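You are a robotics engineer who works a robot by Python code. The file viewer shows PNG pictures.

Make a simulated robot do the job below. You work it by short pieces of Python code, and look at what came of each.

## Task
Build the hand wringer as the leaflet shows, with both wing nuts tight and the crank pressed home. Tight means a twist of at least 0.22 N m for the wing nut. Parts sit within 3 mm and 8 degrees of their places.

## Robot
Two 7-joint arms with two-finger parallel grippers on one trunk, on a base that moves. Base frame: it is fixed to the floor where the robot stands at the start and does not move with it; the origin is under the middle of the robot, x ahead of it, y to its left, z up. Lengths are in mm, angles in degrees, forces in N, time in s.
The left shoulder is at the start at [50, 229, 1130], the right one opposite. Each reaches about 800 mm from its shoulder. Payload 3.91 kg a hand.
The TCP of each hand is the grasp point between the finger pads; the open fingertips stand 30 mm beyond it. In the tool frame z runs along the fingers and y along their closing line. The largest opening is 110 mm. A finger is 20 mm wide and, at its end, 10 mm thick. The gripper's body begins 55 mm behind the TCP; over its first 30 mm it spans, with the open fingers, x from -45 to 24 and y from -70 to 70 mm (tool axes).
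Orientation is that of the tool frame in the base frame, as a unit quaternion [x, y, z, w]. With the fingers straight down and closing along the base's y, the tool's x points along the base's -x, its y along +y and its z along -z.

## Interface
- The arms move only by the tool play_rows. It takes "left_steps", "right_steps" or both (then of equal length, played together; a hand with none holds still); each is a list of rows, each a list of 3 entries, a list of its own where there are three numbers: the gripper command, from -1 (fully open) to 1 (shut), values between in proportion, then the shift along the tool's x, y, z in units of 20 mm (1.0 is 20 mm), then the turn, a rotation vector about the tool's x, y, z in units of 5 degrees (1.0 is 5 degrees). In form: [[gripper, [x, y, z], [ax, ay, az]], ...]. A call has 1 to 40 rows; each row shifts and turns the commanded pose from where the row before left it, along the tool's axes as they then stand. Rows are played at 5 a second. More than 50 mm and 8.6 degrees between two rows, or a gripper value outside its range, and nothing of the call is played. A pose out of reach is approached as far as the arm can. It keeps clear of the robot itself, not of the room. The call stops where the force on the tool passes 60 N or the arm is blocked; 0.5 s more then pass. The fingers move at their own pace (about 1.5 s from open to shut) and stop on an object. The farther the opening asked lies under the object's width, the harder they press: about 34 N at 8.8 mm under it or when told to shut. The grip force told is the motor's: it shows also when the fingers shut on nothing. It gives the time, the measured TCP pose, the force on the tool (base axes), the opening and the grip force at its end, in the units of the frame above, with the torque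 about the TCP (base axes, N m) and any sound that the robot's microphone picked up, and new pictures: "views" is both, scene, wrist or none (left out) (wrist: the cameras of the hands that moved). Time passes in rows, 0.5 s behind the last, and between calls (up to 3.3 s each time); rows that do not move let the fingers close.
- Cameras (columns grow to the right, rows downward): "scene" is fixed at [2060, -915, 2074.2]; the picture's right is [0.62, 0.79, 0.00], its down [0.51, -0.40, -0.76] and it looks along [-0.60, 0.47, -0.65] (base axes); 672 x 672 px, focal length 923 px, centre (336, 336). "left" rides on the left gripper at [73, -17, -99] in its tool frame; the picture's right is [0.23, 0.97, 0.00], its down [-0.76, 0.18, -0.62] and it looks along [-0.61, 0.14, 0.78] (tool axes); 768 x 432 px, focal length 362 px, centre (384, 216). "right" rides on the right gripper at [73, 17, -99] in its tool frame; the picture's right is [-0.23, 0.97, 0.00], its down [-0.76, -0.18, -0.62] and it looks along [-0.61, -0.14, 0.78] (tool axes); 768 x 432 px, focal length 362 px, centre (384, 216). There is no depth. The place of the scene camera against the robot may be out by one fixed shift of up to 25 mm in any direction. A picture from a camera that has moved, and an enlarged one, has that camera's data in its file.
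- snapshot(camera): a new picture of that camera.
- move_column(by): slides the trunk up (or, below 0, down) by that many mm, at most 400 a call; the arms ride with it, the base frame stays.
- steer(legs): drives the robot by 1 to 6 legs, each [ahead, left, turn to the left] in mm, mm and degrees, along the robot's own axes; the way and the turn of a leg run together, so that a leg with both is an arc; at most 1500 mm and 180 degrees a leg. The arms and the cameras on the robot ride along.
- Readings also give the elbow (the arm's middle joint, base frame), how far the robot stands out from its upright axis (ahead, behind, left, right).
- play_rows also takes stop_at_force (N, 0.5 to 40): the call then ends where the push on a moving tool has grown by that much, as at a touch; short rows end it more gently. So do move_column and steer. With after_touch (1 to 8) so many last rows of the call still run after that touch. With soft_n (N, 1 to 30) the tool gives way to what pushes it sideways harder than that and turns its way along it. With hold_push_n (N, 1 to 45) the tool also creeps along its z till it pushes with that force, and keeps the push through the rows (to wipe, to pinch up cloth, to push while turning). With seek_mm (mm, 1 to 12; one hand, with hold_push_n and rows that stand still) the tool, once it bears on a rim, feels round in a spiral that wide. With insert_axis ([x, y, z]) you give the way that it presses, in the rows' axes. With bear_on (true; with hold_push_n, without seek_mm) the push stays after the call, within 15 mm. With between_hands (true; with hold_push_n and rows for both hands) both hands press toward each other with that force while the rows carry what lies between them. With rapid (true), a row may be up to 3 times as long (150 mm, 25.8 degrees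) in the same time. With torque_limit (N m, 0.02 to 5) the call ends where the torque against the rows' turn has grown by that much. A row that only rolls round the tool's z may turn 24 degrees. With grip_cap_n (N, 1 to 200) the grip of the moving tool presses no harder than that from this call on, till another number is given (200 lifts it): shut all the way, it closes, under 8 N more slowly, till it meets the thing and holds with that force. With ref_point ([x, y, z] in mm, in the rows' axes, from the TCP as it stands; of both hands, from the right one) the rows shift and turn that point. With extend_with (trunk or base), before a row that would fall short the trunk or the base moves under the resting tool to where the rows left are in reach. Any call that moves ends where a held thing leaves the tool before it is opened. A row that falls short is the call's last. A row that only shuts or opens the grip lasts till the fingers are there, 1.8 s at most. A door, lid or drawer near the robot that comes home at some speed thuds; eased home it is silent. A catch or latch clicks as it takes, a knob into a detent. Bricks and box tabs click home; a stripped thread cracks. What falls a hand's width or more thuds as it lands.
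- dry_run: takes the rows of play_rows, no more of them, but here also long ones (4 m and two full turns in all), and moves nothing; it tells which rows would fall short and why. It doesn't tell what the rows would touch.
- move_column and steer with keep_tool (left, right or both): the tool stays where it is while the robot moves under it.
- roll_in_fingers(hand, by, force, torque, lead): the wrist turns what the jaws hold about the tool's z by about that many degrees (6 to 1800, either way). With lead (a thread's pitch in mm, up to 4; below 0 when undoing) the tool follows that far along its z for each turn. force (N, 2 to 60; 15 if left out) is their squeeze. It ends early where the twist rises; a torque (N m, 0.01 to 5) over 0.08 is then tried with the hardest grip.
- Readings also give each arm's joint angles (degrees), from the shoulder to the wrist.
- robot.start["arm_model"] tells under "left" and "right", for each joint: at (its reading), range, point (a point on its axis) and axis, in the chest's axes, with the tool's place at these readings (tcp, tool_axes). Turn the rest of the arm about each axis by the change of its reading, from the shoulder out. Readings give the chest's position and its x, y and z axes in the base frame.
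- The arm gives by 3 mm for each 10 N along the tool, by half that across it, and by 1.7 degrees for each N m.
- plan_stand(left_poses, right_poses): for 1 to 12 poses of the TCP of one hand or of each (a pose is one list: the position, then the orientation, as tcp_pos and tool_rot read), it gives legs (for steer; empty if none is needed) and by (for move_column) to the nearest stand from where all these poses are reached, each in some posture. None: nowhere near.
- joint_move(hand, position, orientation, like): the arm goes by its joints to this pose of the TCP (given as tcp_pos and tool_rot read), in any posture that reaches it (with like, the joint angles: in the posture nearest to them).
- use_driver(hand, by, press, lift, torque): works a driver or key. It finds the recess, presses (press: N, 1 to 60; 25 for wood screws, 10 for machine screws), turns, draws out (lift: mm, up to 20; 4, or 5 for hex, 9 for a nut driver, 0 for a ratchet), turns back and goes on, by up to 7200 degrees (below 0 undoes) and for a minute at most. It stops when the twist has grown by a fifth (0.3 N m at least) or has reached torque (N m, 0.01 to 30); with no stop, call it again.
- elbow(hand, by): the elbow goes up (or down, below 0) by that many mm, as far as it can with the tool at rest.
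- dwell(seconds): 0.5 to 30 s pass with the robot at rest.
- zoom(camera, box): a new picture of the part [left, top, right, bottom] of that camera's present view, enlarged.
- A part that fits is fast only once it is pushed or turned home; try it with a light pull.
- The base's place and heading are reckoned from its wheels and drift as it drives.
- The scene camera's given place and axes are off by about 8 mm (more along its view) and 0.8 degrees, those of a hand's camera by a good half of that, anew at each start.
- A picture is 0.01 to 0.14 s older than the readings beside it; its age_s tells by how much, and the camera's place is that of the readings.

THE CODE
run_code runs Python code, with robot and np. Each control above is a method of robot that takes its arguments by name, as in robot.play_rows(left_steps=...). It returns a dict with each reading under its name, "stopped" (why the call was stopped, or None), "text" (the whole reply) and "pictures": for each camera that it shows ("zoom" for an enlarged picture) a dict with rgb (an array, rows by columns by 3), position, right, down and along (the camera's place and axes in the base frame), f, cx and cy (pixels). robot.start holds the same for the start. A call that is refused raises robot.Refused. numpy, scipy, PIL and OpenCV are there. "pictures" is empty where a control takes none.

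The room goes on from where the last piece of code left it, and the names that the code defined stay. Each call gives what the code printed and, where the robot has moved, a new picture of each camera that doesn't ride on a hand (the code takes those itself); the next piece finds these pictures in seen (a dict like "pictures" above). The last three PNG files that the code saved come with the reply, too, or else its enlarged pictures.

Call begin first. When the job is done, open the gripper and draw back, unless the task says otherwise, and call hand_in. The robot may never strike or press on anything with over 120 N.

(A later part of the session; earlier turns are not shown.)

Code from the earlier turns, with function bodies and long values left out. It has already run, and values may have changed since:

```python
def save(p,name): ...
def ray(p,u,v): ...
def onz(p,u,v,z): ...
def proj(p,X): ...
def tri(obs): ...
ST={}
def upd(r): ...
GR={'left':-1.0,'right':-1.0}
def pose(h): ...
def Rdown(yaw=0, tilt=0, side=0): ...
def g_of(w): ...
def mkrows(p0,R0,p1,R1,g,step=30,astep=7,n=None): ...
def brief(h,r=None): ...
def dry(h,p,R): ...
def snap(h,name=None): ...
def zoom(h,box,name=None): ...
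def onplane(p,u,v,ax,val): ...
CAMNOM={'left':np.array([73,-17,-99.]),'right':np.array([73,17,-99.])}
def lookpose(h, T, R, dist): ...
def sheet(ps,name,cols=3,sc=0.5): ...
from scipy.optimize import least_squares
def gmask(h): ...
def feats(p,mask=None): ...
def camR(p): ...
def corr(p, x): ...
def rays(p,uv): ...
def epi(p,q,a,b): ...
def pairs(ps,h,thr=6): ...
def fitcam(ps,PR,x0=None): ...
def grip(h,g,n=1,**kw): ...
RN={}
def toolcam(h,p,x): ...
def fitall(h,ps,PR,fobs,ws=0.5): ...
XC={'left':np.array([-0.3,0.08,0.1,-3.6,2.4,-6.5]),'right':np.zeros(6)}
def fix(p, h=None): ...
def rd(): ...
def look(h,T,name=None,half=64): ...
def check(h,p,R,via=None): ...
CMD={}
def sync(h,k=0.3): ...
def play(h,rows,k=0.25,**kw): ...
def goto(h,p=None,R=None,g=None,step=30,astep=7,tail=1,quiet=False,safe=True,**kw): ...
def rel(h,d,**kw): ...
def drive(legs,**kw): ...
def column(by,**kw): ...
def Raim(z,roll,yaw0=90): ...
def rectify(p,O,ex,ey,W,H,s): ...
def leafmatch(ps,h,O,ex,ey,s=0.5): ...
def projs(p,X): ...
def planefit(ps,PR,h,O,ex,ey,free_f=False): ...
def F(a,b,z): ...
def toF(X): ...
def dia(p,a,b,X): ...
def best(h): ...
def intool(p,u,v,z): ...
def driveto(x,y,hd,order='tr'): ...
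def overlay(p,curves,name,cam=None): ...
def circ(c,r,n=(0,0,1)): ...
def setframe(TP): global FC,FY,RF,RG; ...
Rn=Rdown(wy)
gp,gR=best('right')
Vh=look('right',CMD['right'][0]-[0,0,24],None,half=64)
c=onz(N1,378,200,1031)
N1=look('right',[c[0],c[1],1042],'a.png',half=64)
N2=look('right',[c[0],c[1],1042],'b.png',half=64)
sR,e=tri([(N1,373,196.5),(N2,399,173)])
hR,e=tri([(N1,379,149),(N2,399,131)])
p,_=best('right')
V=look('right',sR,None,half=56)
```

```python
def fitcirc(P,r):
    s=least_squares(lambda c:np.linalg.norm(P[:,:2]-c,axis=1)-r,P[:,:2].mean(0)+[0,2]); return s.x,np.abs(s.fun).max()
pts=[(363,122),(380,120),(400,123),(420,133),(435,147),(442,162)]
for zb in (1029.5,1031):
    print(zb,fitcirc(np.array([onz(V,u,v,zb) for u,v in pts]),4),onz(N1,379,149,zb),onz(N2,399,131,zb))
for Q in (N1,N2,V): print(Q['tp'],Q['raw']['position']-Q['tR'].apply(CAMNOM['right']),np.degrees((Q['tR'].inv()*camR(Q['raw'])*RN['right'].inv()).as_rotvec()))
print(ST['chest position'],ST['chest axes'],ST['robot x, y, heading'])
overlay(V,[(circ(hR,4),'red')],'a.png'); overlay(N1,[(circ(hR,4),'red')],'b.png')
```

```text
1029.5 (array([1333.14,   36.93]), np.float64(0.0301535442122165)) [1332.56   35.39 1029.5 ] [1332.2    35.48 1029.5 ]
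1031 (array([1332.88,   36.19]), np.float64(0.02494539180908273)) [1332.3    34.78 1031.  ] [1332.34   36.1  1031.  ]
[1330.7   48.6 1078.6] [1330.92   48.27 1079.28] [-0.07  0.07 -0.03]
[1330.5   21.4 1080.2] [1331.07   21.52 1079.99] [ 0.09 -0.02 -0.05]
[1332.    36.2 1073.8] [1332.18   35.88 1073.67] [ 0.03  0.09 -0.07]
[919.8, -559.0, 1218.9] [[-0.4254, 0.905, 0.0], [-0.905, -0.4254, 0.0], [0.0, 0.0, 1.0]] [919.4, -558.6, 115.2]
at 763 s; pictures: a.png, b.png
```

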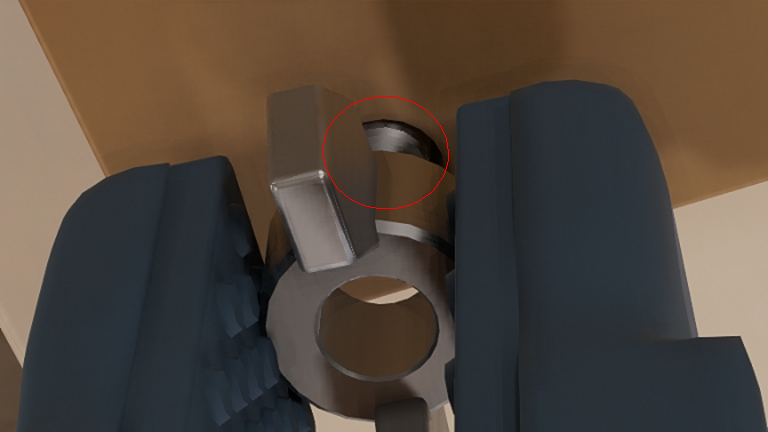

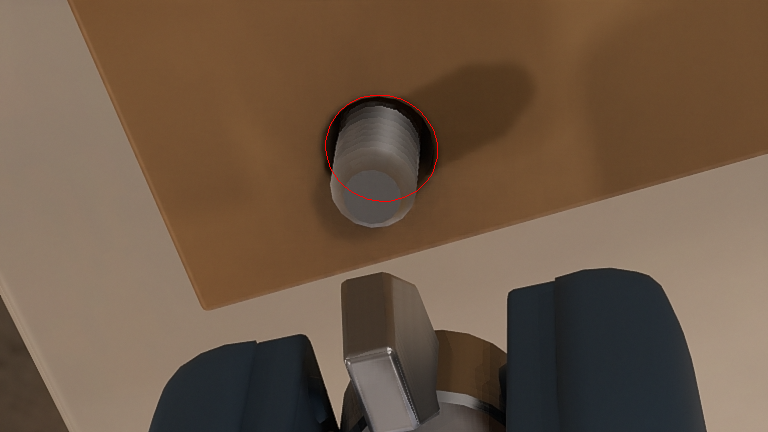

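```python
rel('right',[0.6,0.5,0],quiet=True)
rel('right',[0,0,-8],step=0.5,stop_at_force=2.5)
p,_=best('right'); print(p,ST['right_force'],ST['right_ft_torque'])
V=look('right',sR,'a.png',half=56)
z=zoom('scene',[475,345,525,395],'b.png')
```

```text
R p [1333.2   36.6 1066. ] err [0.3 0.2 0.7] [ 0. -0. -0.] F [0.7, 0.3, -0.5] T [-0.02, -0.01, -0.01] w 11.9 gf 20.8 STOP: stopped in row 17 (right hand): the force on the tool changed by as much as was asked; the
[1332.87   36.51 1066.43] [-0.4, 0.3, 0.7] [0.03, -0.01, 0.04]
at 768 s; pictures: scene, a.png, b.png
```

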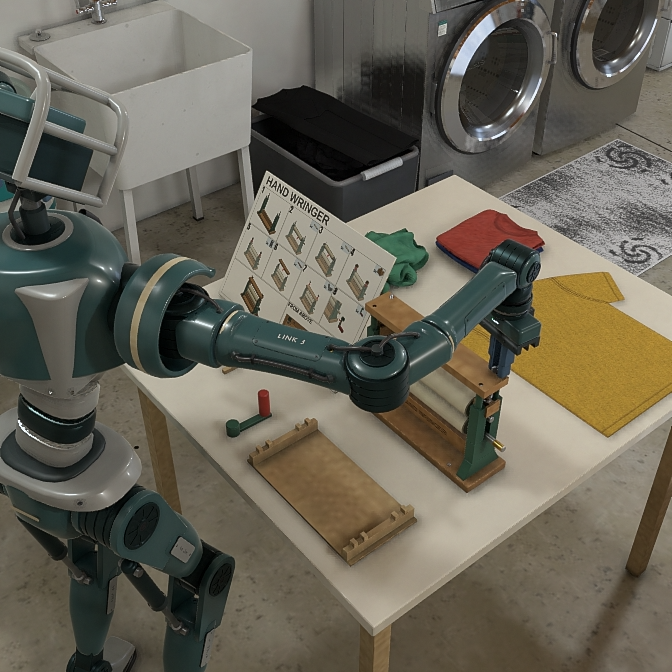

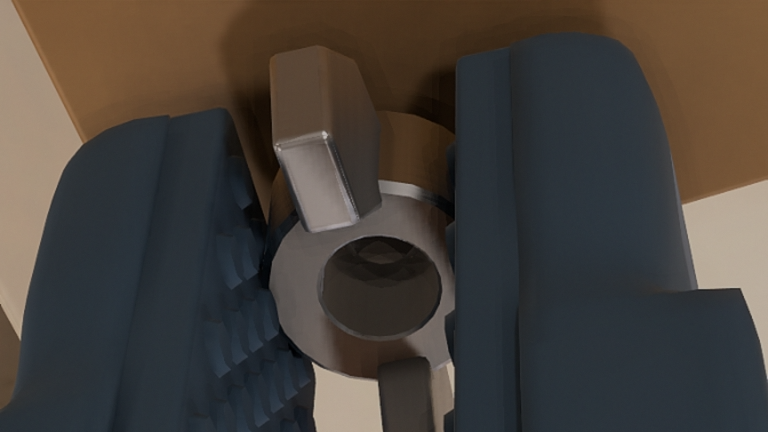

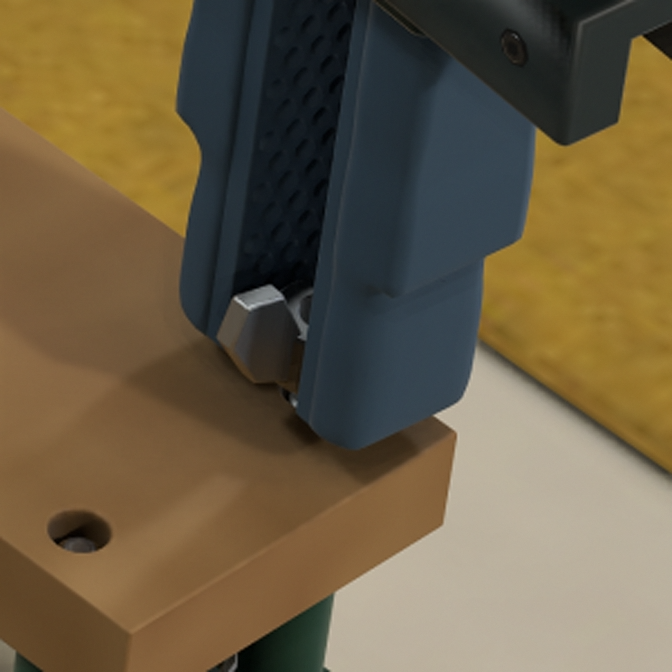

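```python
def turn(h,deg,per=15,lead=0,tail=2,**kw):
    n=int(np.ceil(abs(deg)/per)); rows=[[GR[h],[0,0,lead*deg/360/n/20],[0,0,deg/n/5]]]*n+[[GR[h],[0,0,0],[0,0,0]]]*tail
    j0=ST[h+'_joint angles'][6]
    r=play(h,rows,**kw); p,R=pose(h)
    print('turn',deg,'dj7',round(ST[h+'_joint angles'][6]-j0,1),'j7',ST[h+'_joint angles'][6],'p',p,'F',ST[h+'_force'],'T',ST[h+'_ft_torque'],'w',ST[h+'_width'],r['stopped'] or '',[ (k,v) for k,v in r.items() if 'sound' in k or 'heard' in k])
    return r
r=turn('right',150,per=10,hold_push_n=3,torque_limit=0.15); print(r['text'])
```

```text
turn 150 dj7 150.3 j7 -14.1 p [1333.1   36.4 1065.6] F [1.6, 0.8, 3.4] T [0.01, 0.02, 0.04] w 11.9  []
clock: 771.5
left_tcp_pos: [427.1, -410.5, 1131.6]
left_tool_rot: [0.867, -0.499, -0.003, 0.002]
left_force: [0.3, 0.4, -0.2]
left_mean force: [-0.07, -0.03, 0.04]
left_ft_torque: [-0.01, -0.01, 0.0]
left_width: 109.3
left_finger_force: 0.1
left_joint angles: [117.2, 83.8, -98.1, 118.3, -78.7, 105.3, -139.3]
left_elbow: [392.4, -696.8, 1239.5]
right_tcp_pos: [1333.1, 36.4, 1065.6]
right_tool_rot: [0.532, 0.847, 0.002, 0.0]
right_force: [1.6, 0.8, 3.4]
right_mean force: [0.58, 0.67, 2.92]
right_ft_torque: [0.01, 0.02, 0.04]
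right_width: 11.9
right_finger_force: 20.9
right_joint angles: [82.1, 88.3, -74.6, 75.0, -92.3, 97.2, -14.1]
right_elbow: [1374.6, -259.0, 1216.4]
right joints allow a turn about the tool's z of: [180.0, -150.0]
trunk travel left (down, up): [-438.0, 65.0]
robot x, y, heading: [919.4, -558.6, 115.2]
stands out: [464.0, 295.0, 597.0, 684.0]
chest position: [919.7, -559.2, 1218.9]
chest axes: [[-0.4254, 0.905, 0.0001], [-0.905, -0.4254, -0.0002], [-0.0001, -0.0002, 1.0]]
at 772 s; pictures: scene
```

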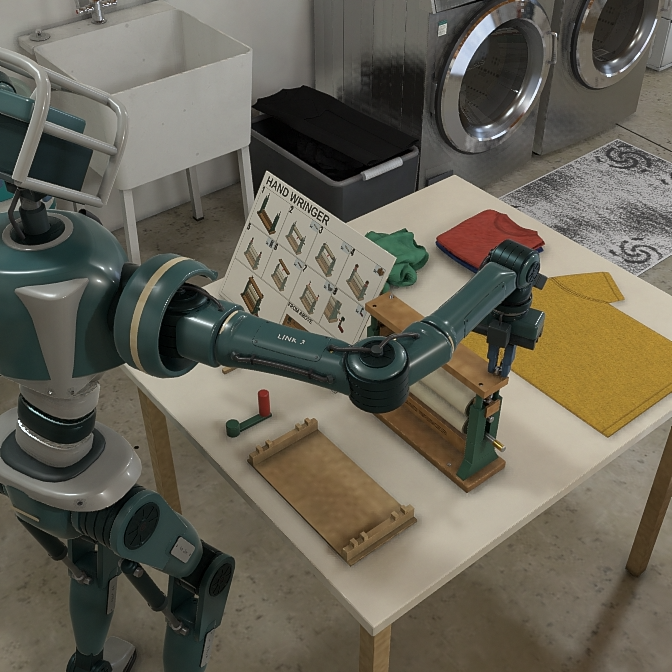

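```python
r=turn('right',120,per=10,hold_push_n=3,torque_limit=0.15)
print(best('right')[0])
grip('right',g_of(42),5)
r=turn('right',-180,per=20,stop_at_force=4)
p,_=best('right'); print(p)
V=look('right',sR,None,half=64)
overlay(V,[(circ([0,0,23.7],3.4),'red')],'a.png',toolcam('right',V,XC['right']))
z=zoom('scene',[475,345,525,395],'b.png')
```

```text
turn 120 dj7 120.1 j7 106.0 p [1333.7   36.3 1065.2] F [0.6, 0.8, 2.8] T [0.01, -0.01, 0.04] w 11.9  []
[1333.36   35.83 1065.42]
turn -180 dj7 -179.9 j7 -74.4 p [1333.1   37.2 1063.8] F [0.2, -0.4, -1.0] T [-0.01, -0.03, 0.02] w 41.6  []
[1332.75   35.86 1064.21]
at 780 s; pictures: scene, a.png, b.png
```

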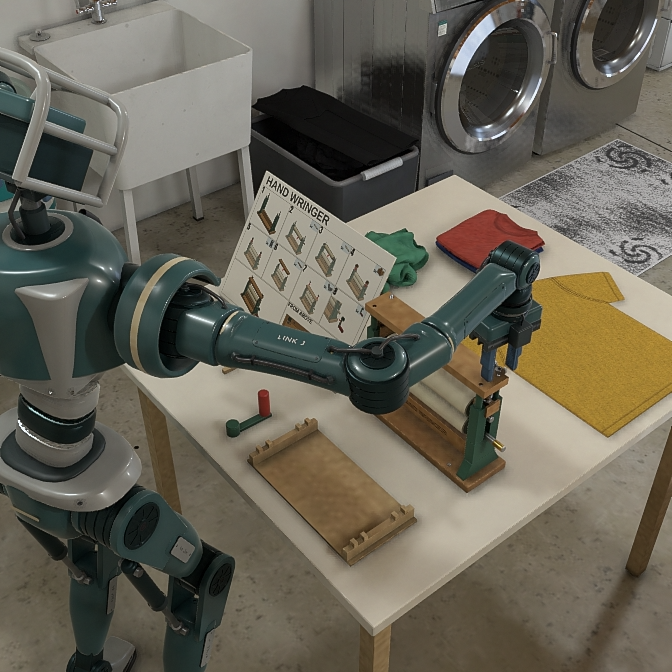

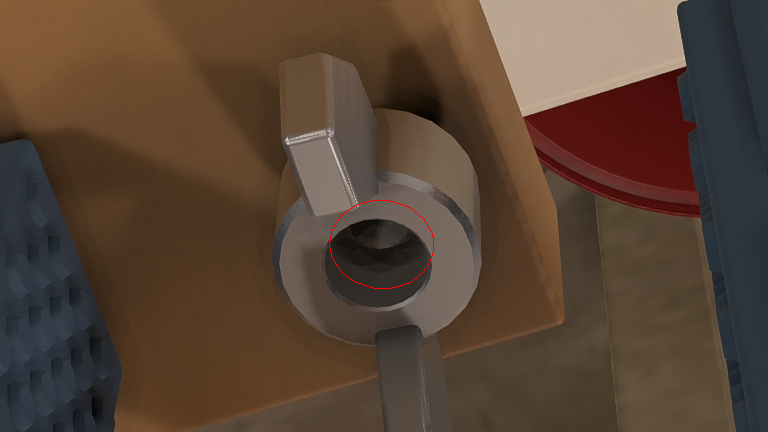

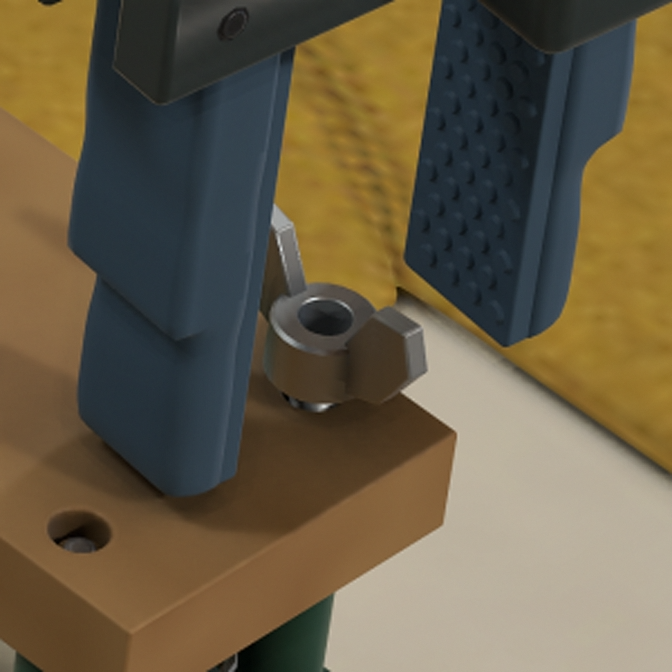

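```python
def fmean(h,s=1.0):
    r=upd(robot.dwell(seconds=s)); return np.array(r.get(h+'_mean force',r[h+'_force']))
sync('right',0.5); print(CMD['right'][0])
rel('right',[0,0,1.3],tail=2)
r=grip('right',1,8); brief('right'); print(fmean('right'))
rel('right',[0,0,1.2],tail=2); print(fmean('right'))
rel('right',[0,0,-1.2],tail=2); print(fmean('right'))
```

```text
[1333.17   36.57 1064.64]
R p [1332.4   36.2 1066.2] err [-0.8 -0.4  0.3] [ 0.  -0.   0.1] F [0.4, -0.1, 0.1] T [-0.03, 0.03, 0.01] w 41.6 gf 0.0 
right p [1332.3   36.2 1066.3] z [0.002, 0.002, -1.0] y [0.07, 0.998, 0.002] F [0.2, 0.3, -0.6] T [0.01, 0.04, -0.01] w 11.9 gf 19.6 | stop: None
[ 0.   -0.12 -0.13]
R p [1332.3   36.2 1066.3] err [-0.5 -0.2 -1. ] [ 0. -0.  0.] F [-0.5, -1.1, -3.0] T [0.03, 0.0, 0.0] w 11.9 gf 19.2 
[-0.63 -0.59 -2.55]
R p [1332.3   36.2 1066.3] err [-0.4 -0.2  0.5] [ 0. -0.  0.] F [-0.5, -0.3, -0.4] T [0.01, -0.01, -0.01] w 11.9 gf 19.6 
[-0.1  -0.33 -0.03]
at 787 s; pictures: scene
```

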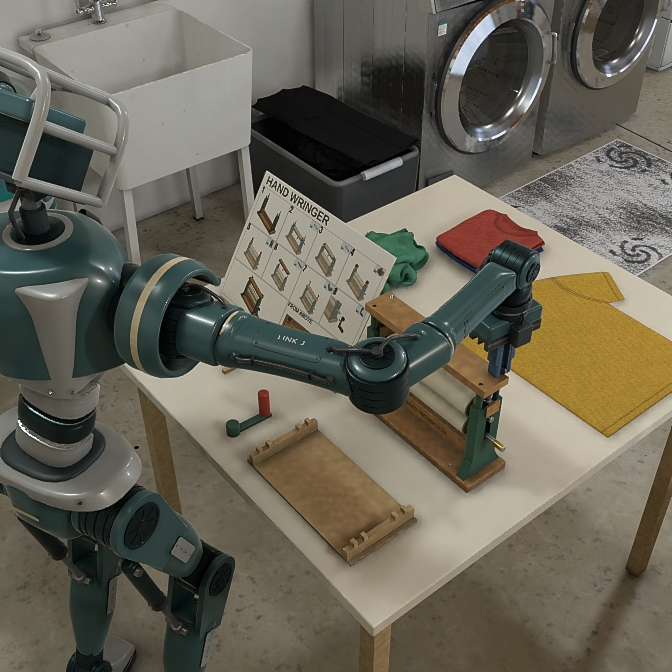

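```python
def strokes(h,nmax,lim=0.12):
    for i in range(nmax):
        r=turn(h,180,per=9,lead=1,torque_limit=lim)
        if r['stopped']: return r
        if np.linalg.norm(ST[h+'_force'])>8: print('force!'); return r
        grip(h,g_of(42),5)
        r=play(h,[[GR[h],[0,0,0],[0,0,-4]]]*9+[[GR[h],[0,0,0],[0,0,0]]],stop_at_force=4)
        if r['stopped']: print('back',r['stopped']); return r
        grip(h,1,6)
        if not 10.5<ST[h+'_width']<13.5: print('width',ST[h+'_width']); return r
r=strokes('right',4)
z=zoom('scene',[475,345,525,395],'b.png')
```

```text
turn 180 dj7 179.9 j7 105.6 p [1332.1   36.3 1065.8] F [-1.7, -1.1, -1.8] T [-0.01, -0.02, 0.03] w 11.9  []
turn 180 dj7 180.3 j7 105.7 p [1331.9   36.3 1066. ] F [-0.9, -0.9, -1.8] T [0.0, 0.02, -0.02] w 11.7  []
turn 180 dj7 180.3 j7 105.5 p [1332.5   36.9 1065.4] F [-0.5, 0.0, 0.3] T [0.01, 0.05, 0.04] w 11.7  []
turn 180 dj7 180.3 j7 105.5 p [1334.    37.7 1065.8] F [-0.2, -1.9, 0.1] T [-0.05, 0.02, 0.01] w 11.9  []
at 835 s; pictures: scene, b.png
```

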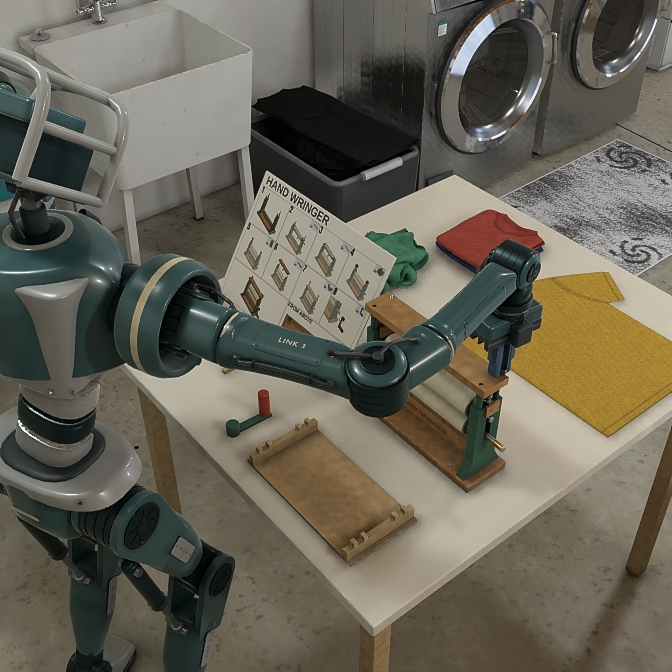

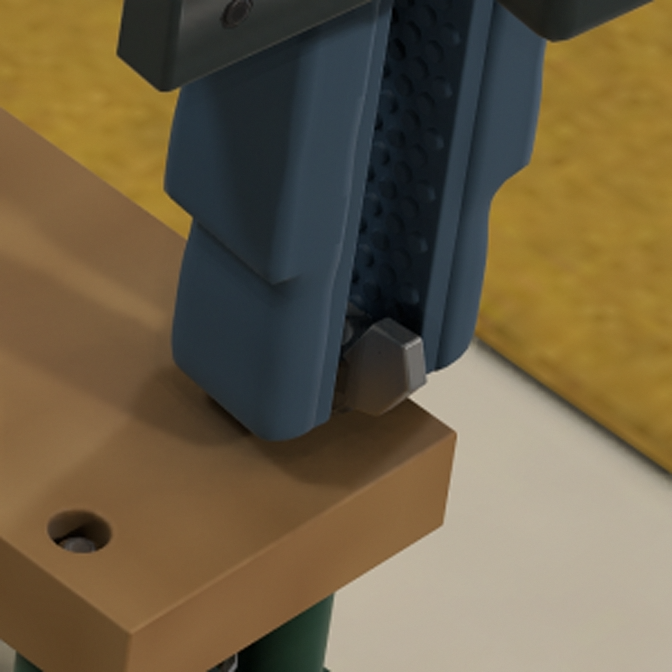

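```python
print(best('right')[0],CMD['right'][0])
grip('right',g_of(20),3); rel('right',[0,0,-1.2],tail=2); grip('right',1,6)
V=look('right',sR,None,half=64)
overlay(V,[(circ([0,0,23.7],3.4),'red')],'a.png',toolcam('right',V,XC['right']))
r=strokes('right',4)
print(rd()['right_ft_torque'],ST['right_force'])
z=zoom('scene',[475,345,525,395],'b.png')
```

```text
[1333.64   36.75 1065.86] [1333.77   37.62 1066.02]
R p [1332.7   36.4 1066. ] err [-1.1 -1.2  1.1] [ 0.1 -0.  -0.1] F [0.5, 0.1, 0.0] T [-0.01, -0.03, 0.0] w 19.9 gf 0.1 
turn 180 dj7 180.1 j7 105.6 p [1332.9   36.3 1065.5] F [0.2, -1.2, 0.7] T [0.02, 0.0, -0.02] w 11.9  []
turn 180 dj7 179.7 j7 105.3 p [1332.6   36.6 1064.4] F [-0.9, -0.5, -0.4] T [-0.03, -0.02, -0.01] w 12.0  []
turn 180 dj7 98.0 j7 23.3 p [1332.5   36.1 1063.8] F [0.3, -0.6, -0.1] T [0.01, -0.02, -0.03] w 12.1 stopped in row 12 (right hand): the torque grew by the amount asked; the commanded pose is now the measured one []
[0.01, -0.01, 0.0] [-0.4, -0.2, -0.7]
at 866 s; pictures: scene, a.png, b.png
```

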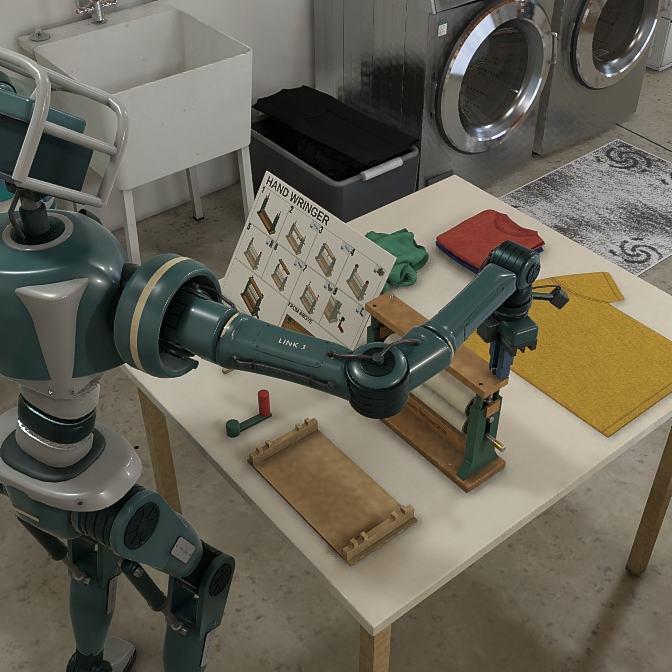

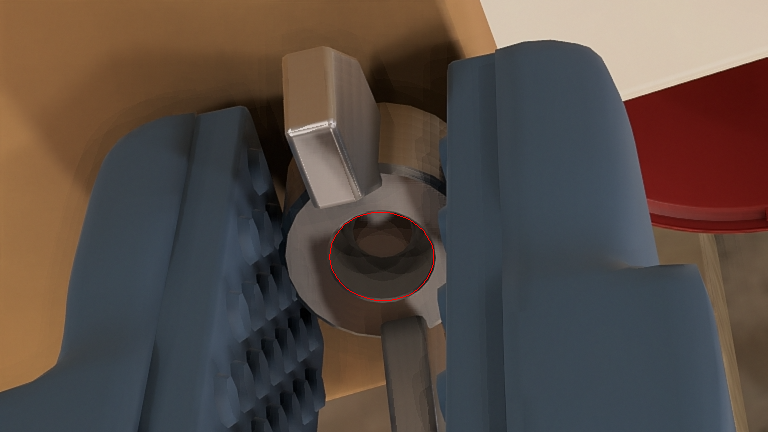

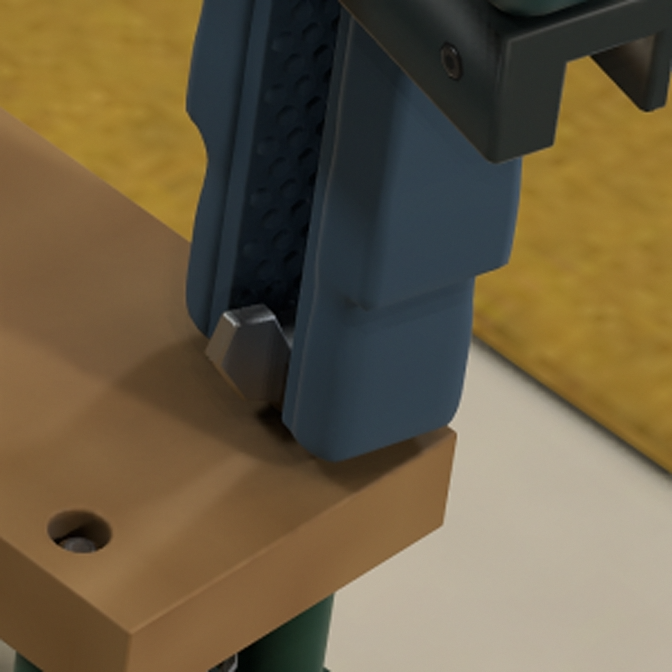

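```python
def tmean(h,n=3):
    return np.mean([rd()[h+'_ft_torque'] for i in range(n)],0)
def tighten(h,target=0.32,stepdeg=2.5,nmax=20):
    grip(h,1,4,grip_cap_n=200); print('grip',ST[h+'_finger_force'],ST[h+'_width'],'T0',tmean(h))
    for i in range(nmax):
        r=play(h,[[1,[0,0,0],[0,0,stepdeg/2/5]]]*2+[[1,[0,0,0],[0,0,0]]]*2,torque_limit=0.45)
        t1=ST[h+'_ft_torque'][2]; T=tmean(h,2)
        print(i,'j7',ST[h+'_joint angles'][6],'Tz',t1,T,'F',ST[h+'_force'],'w',ST[h+'_width'],r['stopped'] or '',[l for l in r['text'].split('\n') if 'sound' in l or 'heard' in l or 'crack' in l])
        if (t1+2*T[2])/3>target or r['stopped']: break
tighten('right',nmax=12)
V=look('right',sR,'a.png',half=64)
```

```text
grip 34.2 11.6 T0 [-0.01 -0.    0.01]
0 j7 25.4 Tz 0.09 [-0.01  0.01  0.07] F [-0.6, 0.1, 0.5] w 11.6  []
1 j7 28.1 Tz 0.11 [-0.01  0.03  0.04] F [-0.8, 0.5, -0.4] w 11.6  []
2 j7 30.4 Tz 0.07 [-0.01 -0.01  0.06] F [0.6, 0.2, -0.5] w 11.6  []
3 j7 33.0 Tz 0.16 [-0.04  0.01  0.05] F [-1.8, -2.9, -0.4] w 11.6  []
4 j7 35.3 Tz 0.12 [-0.01 -0.01  0.05] F [0.1, -0.5, 0.7] w 11.6  []
5 j7 38.0 Tz 0.17 [-0.01  0.02  0.07] F [0.0, 0.1, 0.1] w 11.6  []
6 j7 40.5 Tz 0.11 [ 0.01 -0.01  0.06] F [-1.3, 0.3, 0.1] w 11.6  []
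7 j7 43.0 Tz 0.13 [ 0.01 -0.01  0.05] F [-0.1, -0.3, 0.2] w 11.6  []
8 j7 45.5 Tz 0.11 [0.01 0.02 0.08] F [0.1, -0.1, -0.3] w 11.6  []
9 j7 48.1 Tz 0.09 [-0.03  0.03  0.05] F [1.2, 1.1, 0.8] w 11.6  []
10 j7 50.6 Tz 0.11 [ 0.01 -0.04  0.08] F [0.9, 0.6, 0.4] w 11.6  []
11 j7 52.9 Tz 0.13 [-0.03 -0.03  0.06] F [0.6, 1.0, 0.9] w 11.6  []
at 891 s; pictures: scene, a.png
```

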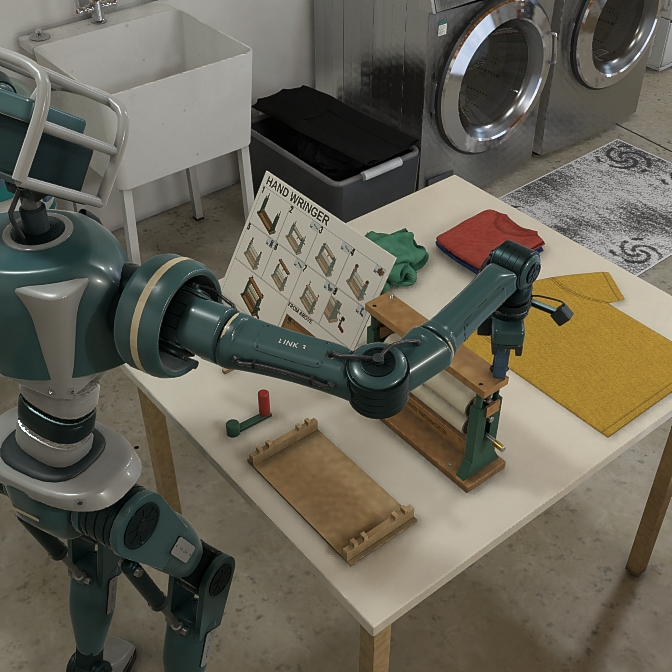

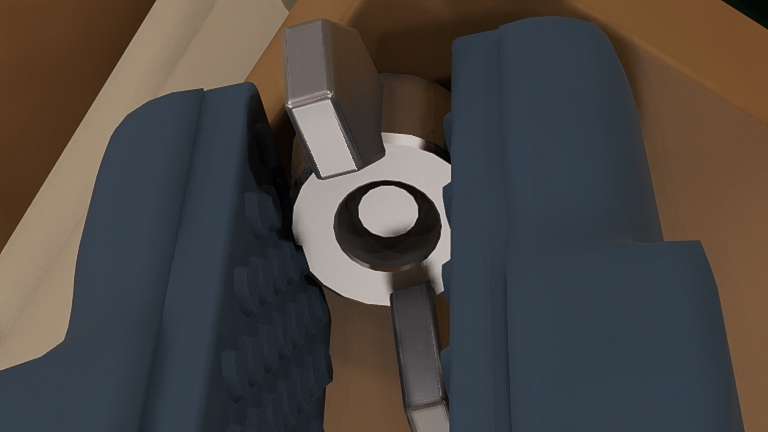

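```python
print(tmean('right'))
r=turn('right',70,per=2,lead=1,tail=0,torque_limit=0.2)
V=look('right',sR,'a.png',half=64)
```

```text
[-0.02  0.    0.07]
turn 70 dj7 60.6 j7 113.5 p [1332.4   36.  1063.7] F [0.3, 0.2, 0.1] T [0.05, -0.02, -0.05] w 12.3 stopped in row 32 (right hand): the torque grew by the amount asked; the commanded pose is now the measured one []
at 902 s; pictures: scene, a.png
```

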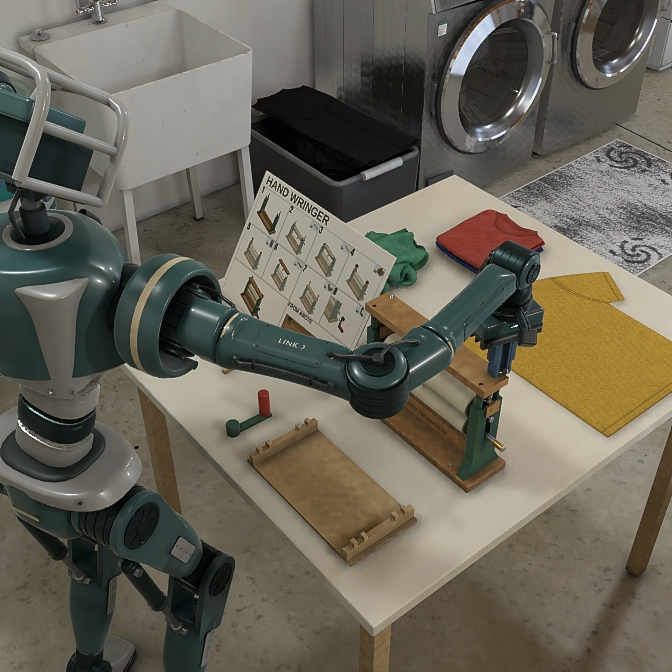

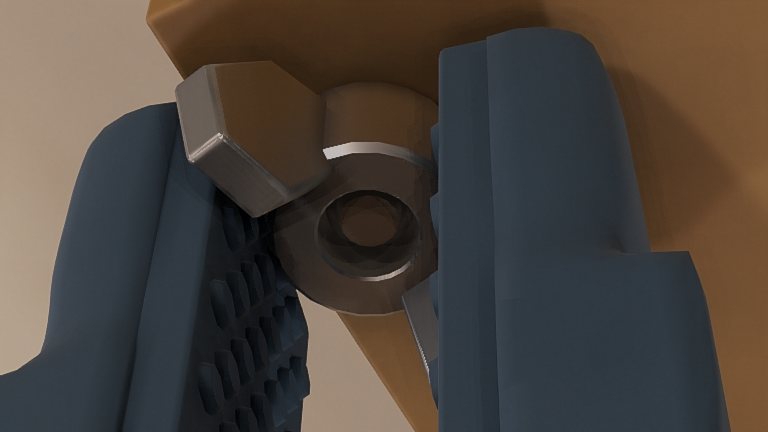

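```python
def creep(h,target=0.32,stepdeg=1.5,nmax=12):
    for i in range(nmax):
        r=play(h,[[1,[0,0,0],[0,0,stepdeg/5]]],torque_limit=0.4)
        t1=ST[h+'_ft_torque'][2]; j=ST[h+'_joint angles'][6]; t2=rd()[h+'_ft_torque'][2]
        print(i,'j7',j,'Tz',t1,t2,'F',ST[h+'_force'],'w',ST[h+'_width'],r['stopped'] or '',[l for l in r['text'].split('\n') if 'sound' in l or 'heard' in l or 'crack' in l])
        if t1>target or r['stopped'] or ST[h+'_joint angles'][6]>165: break
creep('right',nmax=10)
V=look('right',sR,'a.png',half=64)
```

```text
0 j7 114.0 Tz 0.23 0.14 F [-0.3, -0.7, -0.1] w 12.3  []
1 j7 115.6 Tz 0.24 0.06 F [-0.3, -0.5, -0.6] w 12.4  []
2 j7 117.0 Tz 0.22 0.12 F [0.4, -0.1, 0.0] w 12.4  []
3 j7 118.6 Tz 0.29 0.12 F [-0.4, -0.3, 1.0] w 12.4  []
4 j7 120.0 Tz 0.25 0.12 F [0.3, 0.8, 0.3] w 12.4  []
5 j7 121.5 Tz 0.27 0.1 F [-0.3, 0.0, -0.4] w 12.4  []
6 j7 123.0 Tz 0.27 0.09 F [-0.5, -1.2, 0.4] w 12.4  []
7 j7 124.5 Tz 0.26 0.12 F [-0.2, 0.4, -0.4] w 12.4  []
8 j7 126.1 Tz 0.27 0.11 F [0.5, 0.0, 0.2] w 12.4  []
9 j7 127.4 Tz 0.25 0.15 F [1.2, -0.7, 0.1] w 12.4  []
at 911 s; pictures: scene, a.png
```

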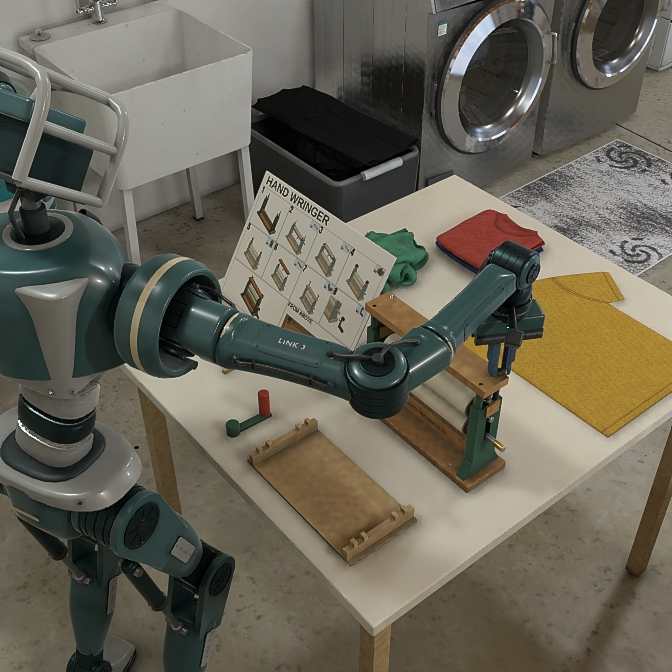

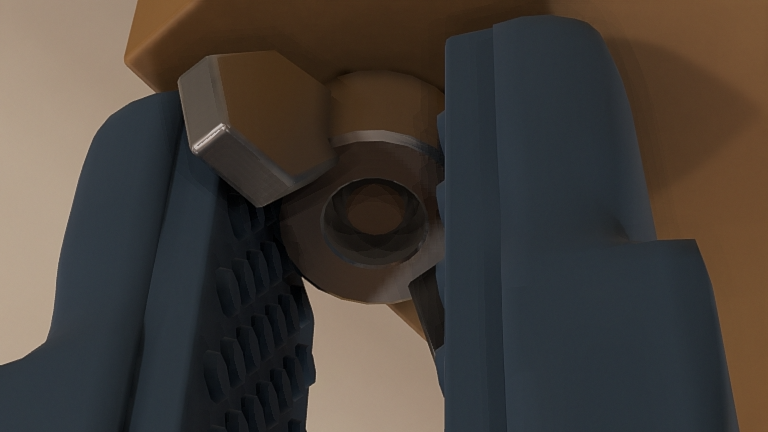

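```python
creep('right',target=0.335,stepdeg=2.5,nmax=14)
V=look('right',sR,'a.png',half=64)
```

```text
0 j7 130.3 Tz 0.28 0.14 F [0.3, 0.6, -0.7] w 12.4  []
1 j7 132.8 Tz 0.25 0.12 F [0.3, -1.2, -0.3] w 12.4  []
2 j7 135.1 Tz 0.29 0.14 F [-0.2, 1.0, 0.3] w 12.4  []
3 j7 137.4 Tz 0.27 0.15 F [-0.7, -0.3, -0.8] w 12.4  []
4 j7 139.8 Tz 0.28 0.14 F [0.1, 0.0, 0.0] w 12.4  []
5 j7 142.6 Tz 0.29 0.08 F [0.5, 0.3, 0.3] w 12.4  []
6 j7 144.9 Tz 0.26 0.15 F [0.0, 0.6, -0.5] w 12.4  []
7 j7 147.9 Tz 0.27 0.13 F [0.5, -0.5, -0.4] w 12.4  []
8 j7 150.1 Tz 0.28 0.12 F [0.5, 0.2, 0.8] w 12.4  []
9 j7 152.3 Tz 0.33 0.24 F [0.4, 1.2, 0.3] w 12.4  []
10 j7 155.1 Tz 0.36 0.12 F [0.0, -0.5, -0.4] w 12.4  []
at 922 s; pictures: scene, a.png
```

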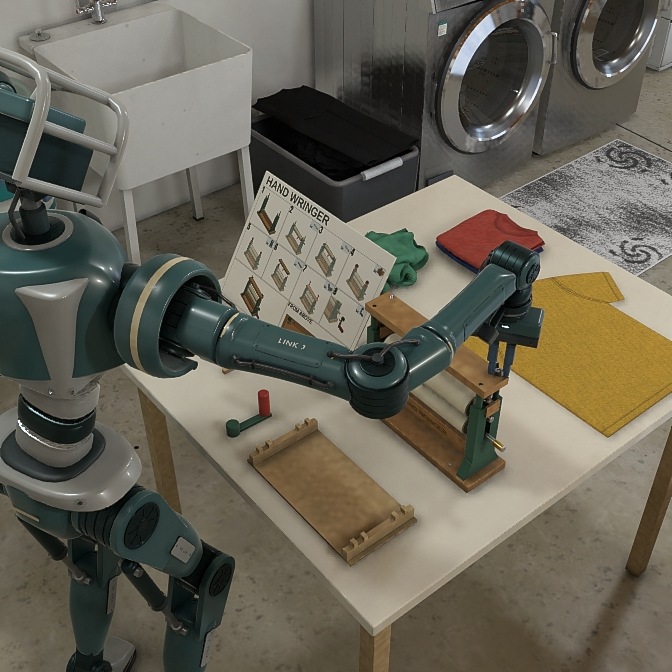

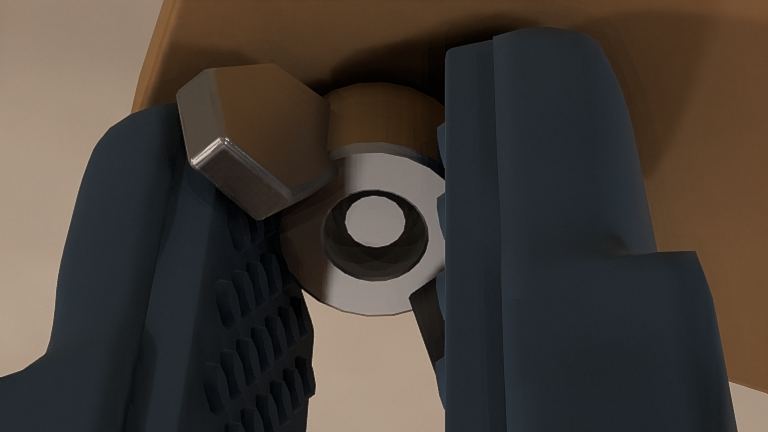

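```python
grip('right',g_of(42),5)
rel('right',[0,0,45],step=8,stop_at_force=4)
V=look('right',sR,'a.png',half=64)
play('right',[[GR['right'],[0,0,0],[0,0,-4]]]*11); print(ST['right_joint angles'])
goto('right',[1100,-150,1130],Rdown(30))
z=zoom('scene',[465,345,525,405],'b.png')
goto('right',[760,-230,1020],Rdown(30)); print(ST['right_joint angles'],ST['right_elbow'])
goto('right',[635,-248,880],Rdown(30),step=20,tail=3); rd(); rd(); print(ST['right_joint angles'],ST['right_elbow'])
V1=look('right',[640,-246,812],'c.png',half=80)
```

```text
R p [1333.5   36.4 1110.7] err [1.1 0.4 2. ] [ 0.   0.1 -0.4] F [0.2, -0.4, -0.6] T [0.01, 0.02, 0.03] w 42.3 gf 0.1 
[49.1, 83.9, -27.7, 73.2, -100.5, 109.2, -65.3]
R p [1099.7 -147.4 1130.7] err [-0.3  2.6  0.7] [-0.1  0.1 -0.5] F [0.4, -0.1, -1.0] T [-0.01, 0.01, -0.01] w 42.3 gf 0.1 
R p [ 757.  -227.3 1020.5] err [-3.   2.7  0.5] [-0.3  0.2 -0.5] F [0.1, -0.5, -1.4] T [-0.04, 0.0, -0.01] w 42.3 gf 0.0 
[82.1, 15.6, -82.8, 106.8, -95.7, 96.7, -4.0] [1037.8, -116.3, 1177.6]
R p [ 633.8 -246.3  879.7] err [-1.2  1.7 -0.3] [-0.4  0.   0. ] F [-0.4, 1.0, 0.4] T [0.0, -0.01, -0.02] w 42.3 gf 0.1 
[70.8, -8.2, -93.9, 70.3, -107.4, 82.6, -14.6] [924.4, -182.6, 1115.0]
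at 938 s; pictures: scene, a.png, b.png, c.png
```

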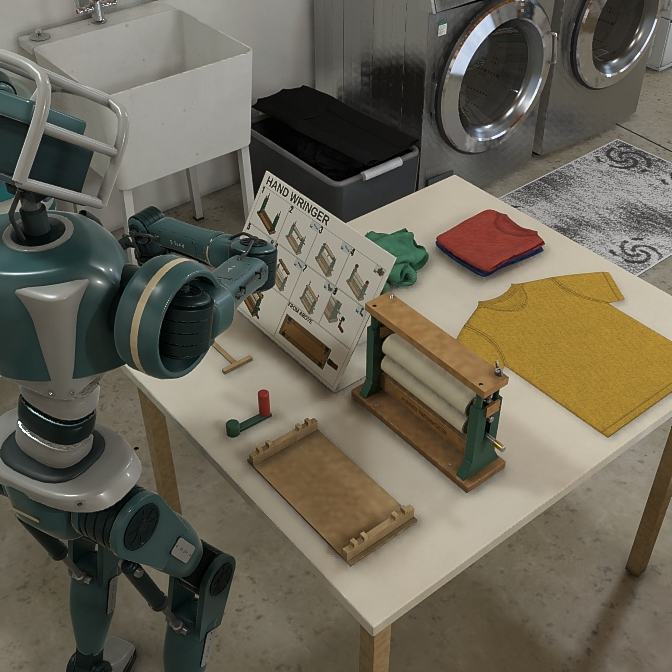

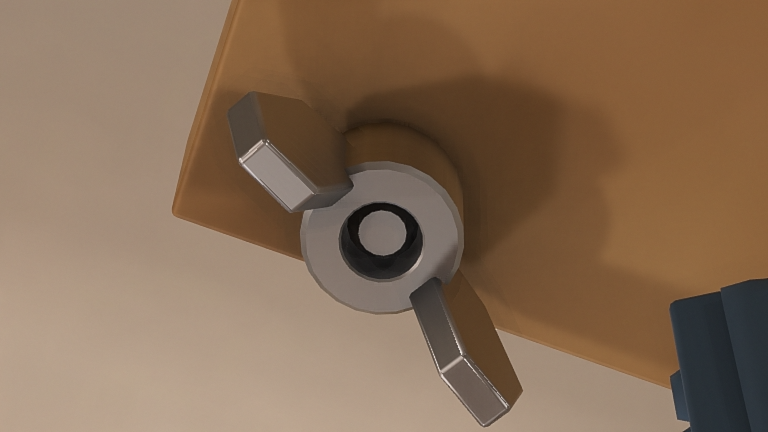

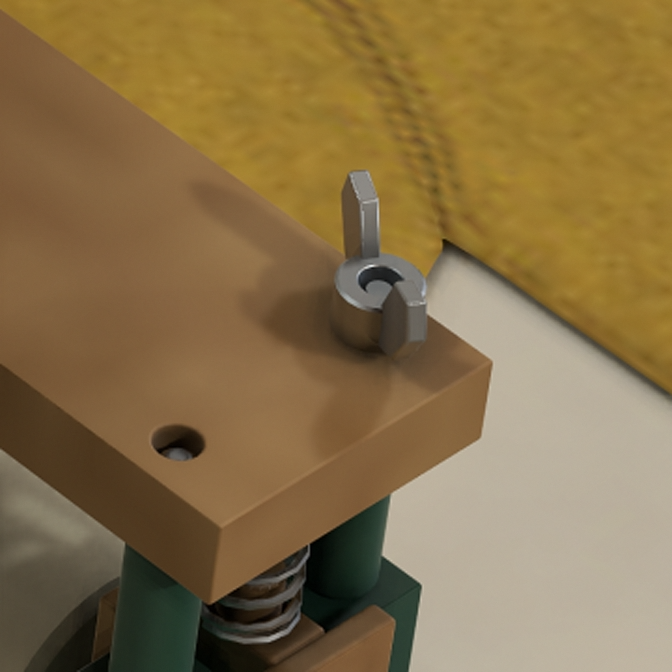

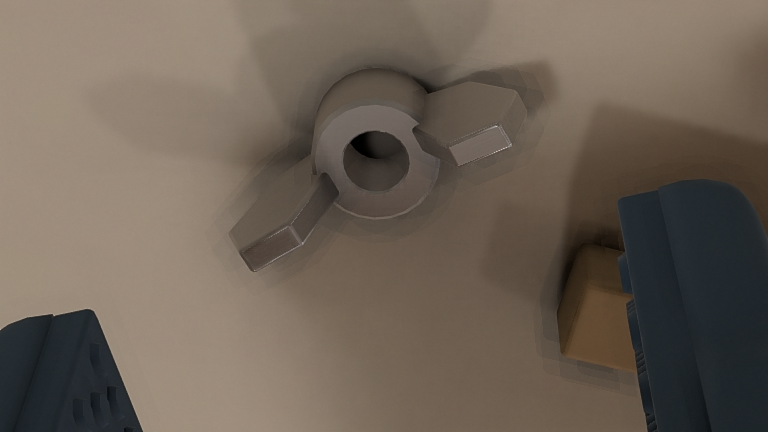

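```python
c=onz(V1,376,161,807.7); a=onz(V1,506,134,816); b=onz(V1,246,262,816); wy=np.degrees(np.arctan2(*(b-a)[[1,0]])); print(c,wy)
J=[onz(V1,560,352,810),onz(V1,583,287,810),onz(V1,635,372,810),onz(V1,585,243,800)]
print(J,[Rdown(wy).inv().apply(j-c) for j in J])
```

```text
[ 636.38 -247.86  807.7 ] -45.127218757914406
[array([ 651.19, -222.33,  810.  ]), array([ 642.79, -222.66,  810.  ]), array([ 651.16, -213.42,  810.  ]), array([ 642.43, -221.89,  800.  ])] [array([ 7.64, 28.51, -2.3 ]), array([13.33, 22.33, -2.3 ]), array([13.98, 34.78, -2.3 ]), array([14.14, 22.62,  7.7 ])]
at 938 s; pictures: none, as the robot has not moved
```

```python
Rn=Rdown(wy)
goto('right',[c[0],c[1],868],Rn,g=g_of(24),tail=3); rd(); rd()
V3=look('right',c,'b.png',half=64)
print(proj(V3,c))
```

```text
R p [ 636.1 -246.1  868.2] err [-0.3  1.8  0.2] [ 0.   0.1 -0.1] F [0.5, -0.4, 0.0] T [0.01, -0.02, 0.0] w 23.5 gf 0.0 
[386.18 216.17]
at 942 s; pictures: scene, b.png
```

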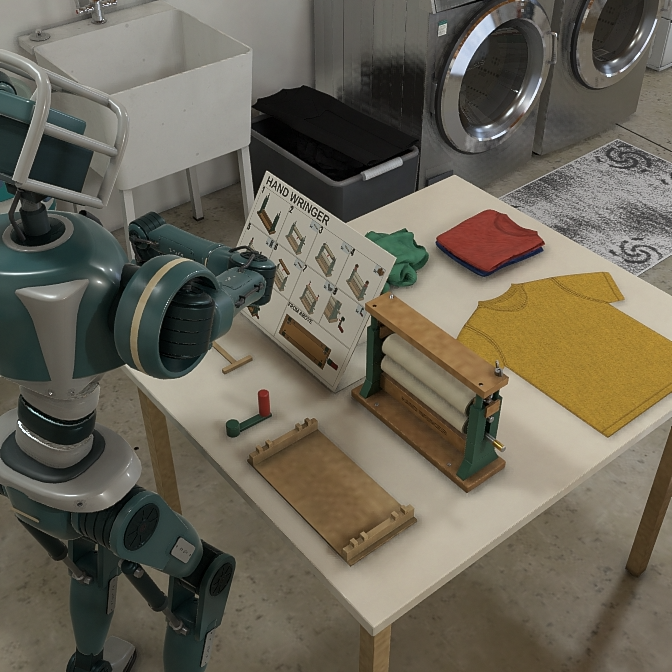

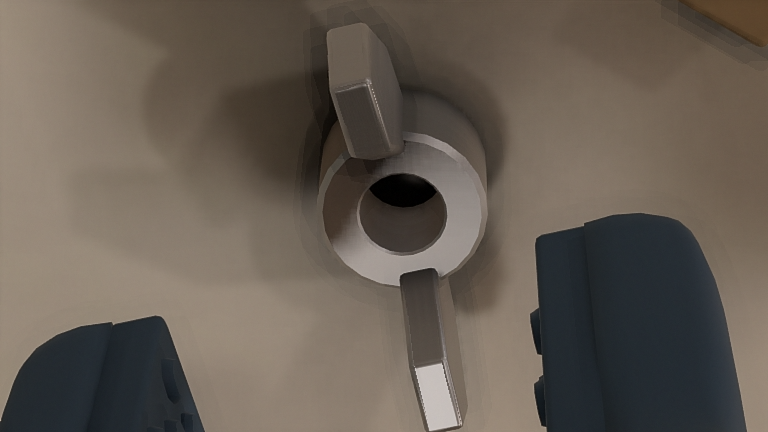

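```python
c=(onz(V3,402,214,807.7)*2+c)/3; print(c)
goto('right',[c[0],c[1],832.5],Rn,step=5,stop_at_force=4,tail=3); zt=best('right')[0][2]
V=look('right',c,None,half=64); print(zt)
overlay(V,[(circ([0,0,zt-807.7],3.4),'red')],'a.png',toolcam('right',V,XC['right']))
```

```text
[ 637.02 -247.32  807.7 ]
R p [ 635.6 -246.5  833.8] err [-1.4  0.8  1.3] [ 0.1 -0.  -0.1] F [0.6, 0.5, 0.3] T [0.02, 0.0, 0.0] w 23.5 gf 0.1 
834.1144806519657
at 945 s; pictures: scene, a.png
```

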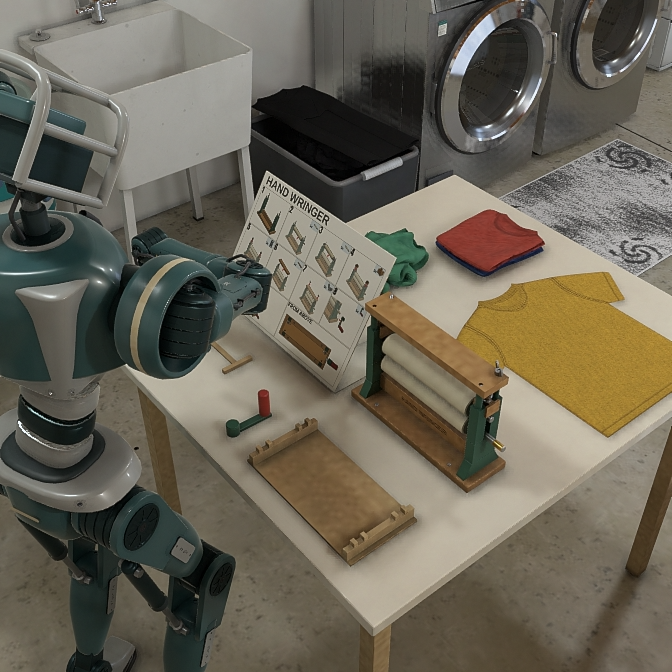

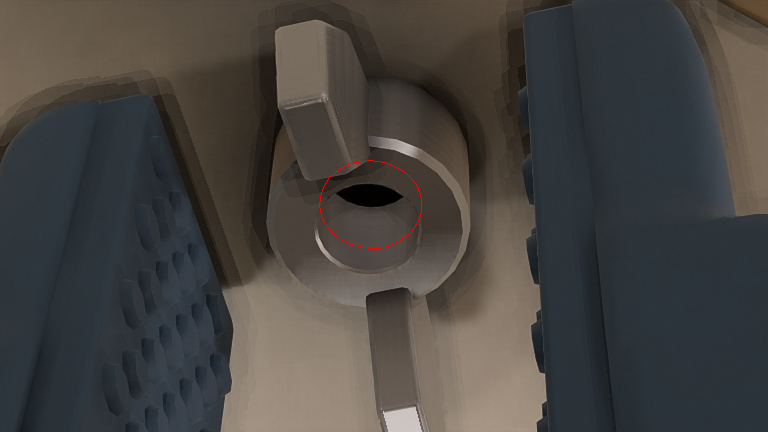

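```python
q=intool(V,368,229,833.7-807.7); print(q)
rel('right',Rn.apply([q[0],q[1],0])+[0,0,-2],step=1,tail=3,stop_at_force=4); zt=best('right')[0][2]
V=look('right',c,None,half=64); print(zt)
overlay(V,[(circ([0,0,zt-807.7],3.4),'red')],'a.png',toolcam('right',V,XC['right']))
```

```text
[-1.51 -0.57 26.  ]
R p [ 636.8 -247.9  832. ] err [-0.5  0.7  1.2] [ 0.1 -0.  -0. ] F [-0.2, 0.9, 1.4] T [-0.01, -0.05, 0.01] w 23.5 gf 0.1 
832.035777711056
at 946 s; pictures: scene, a.png
```

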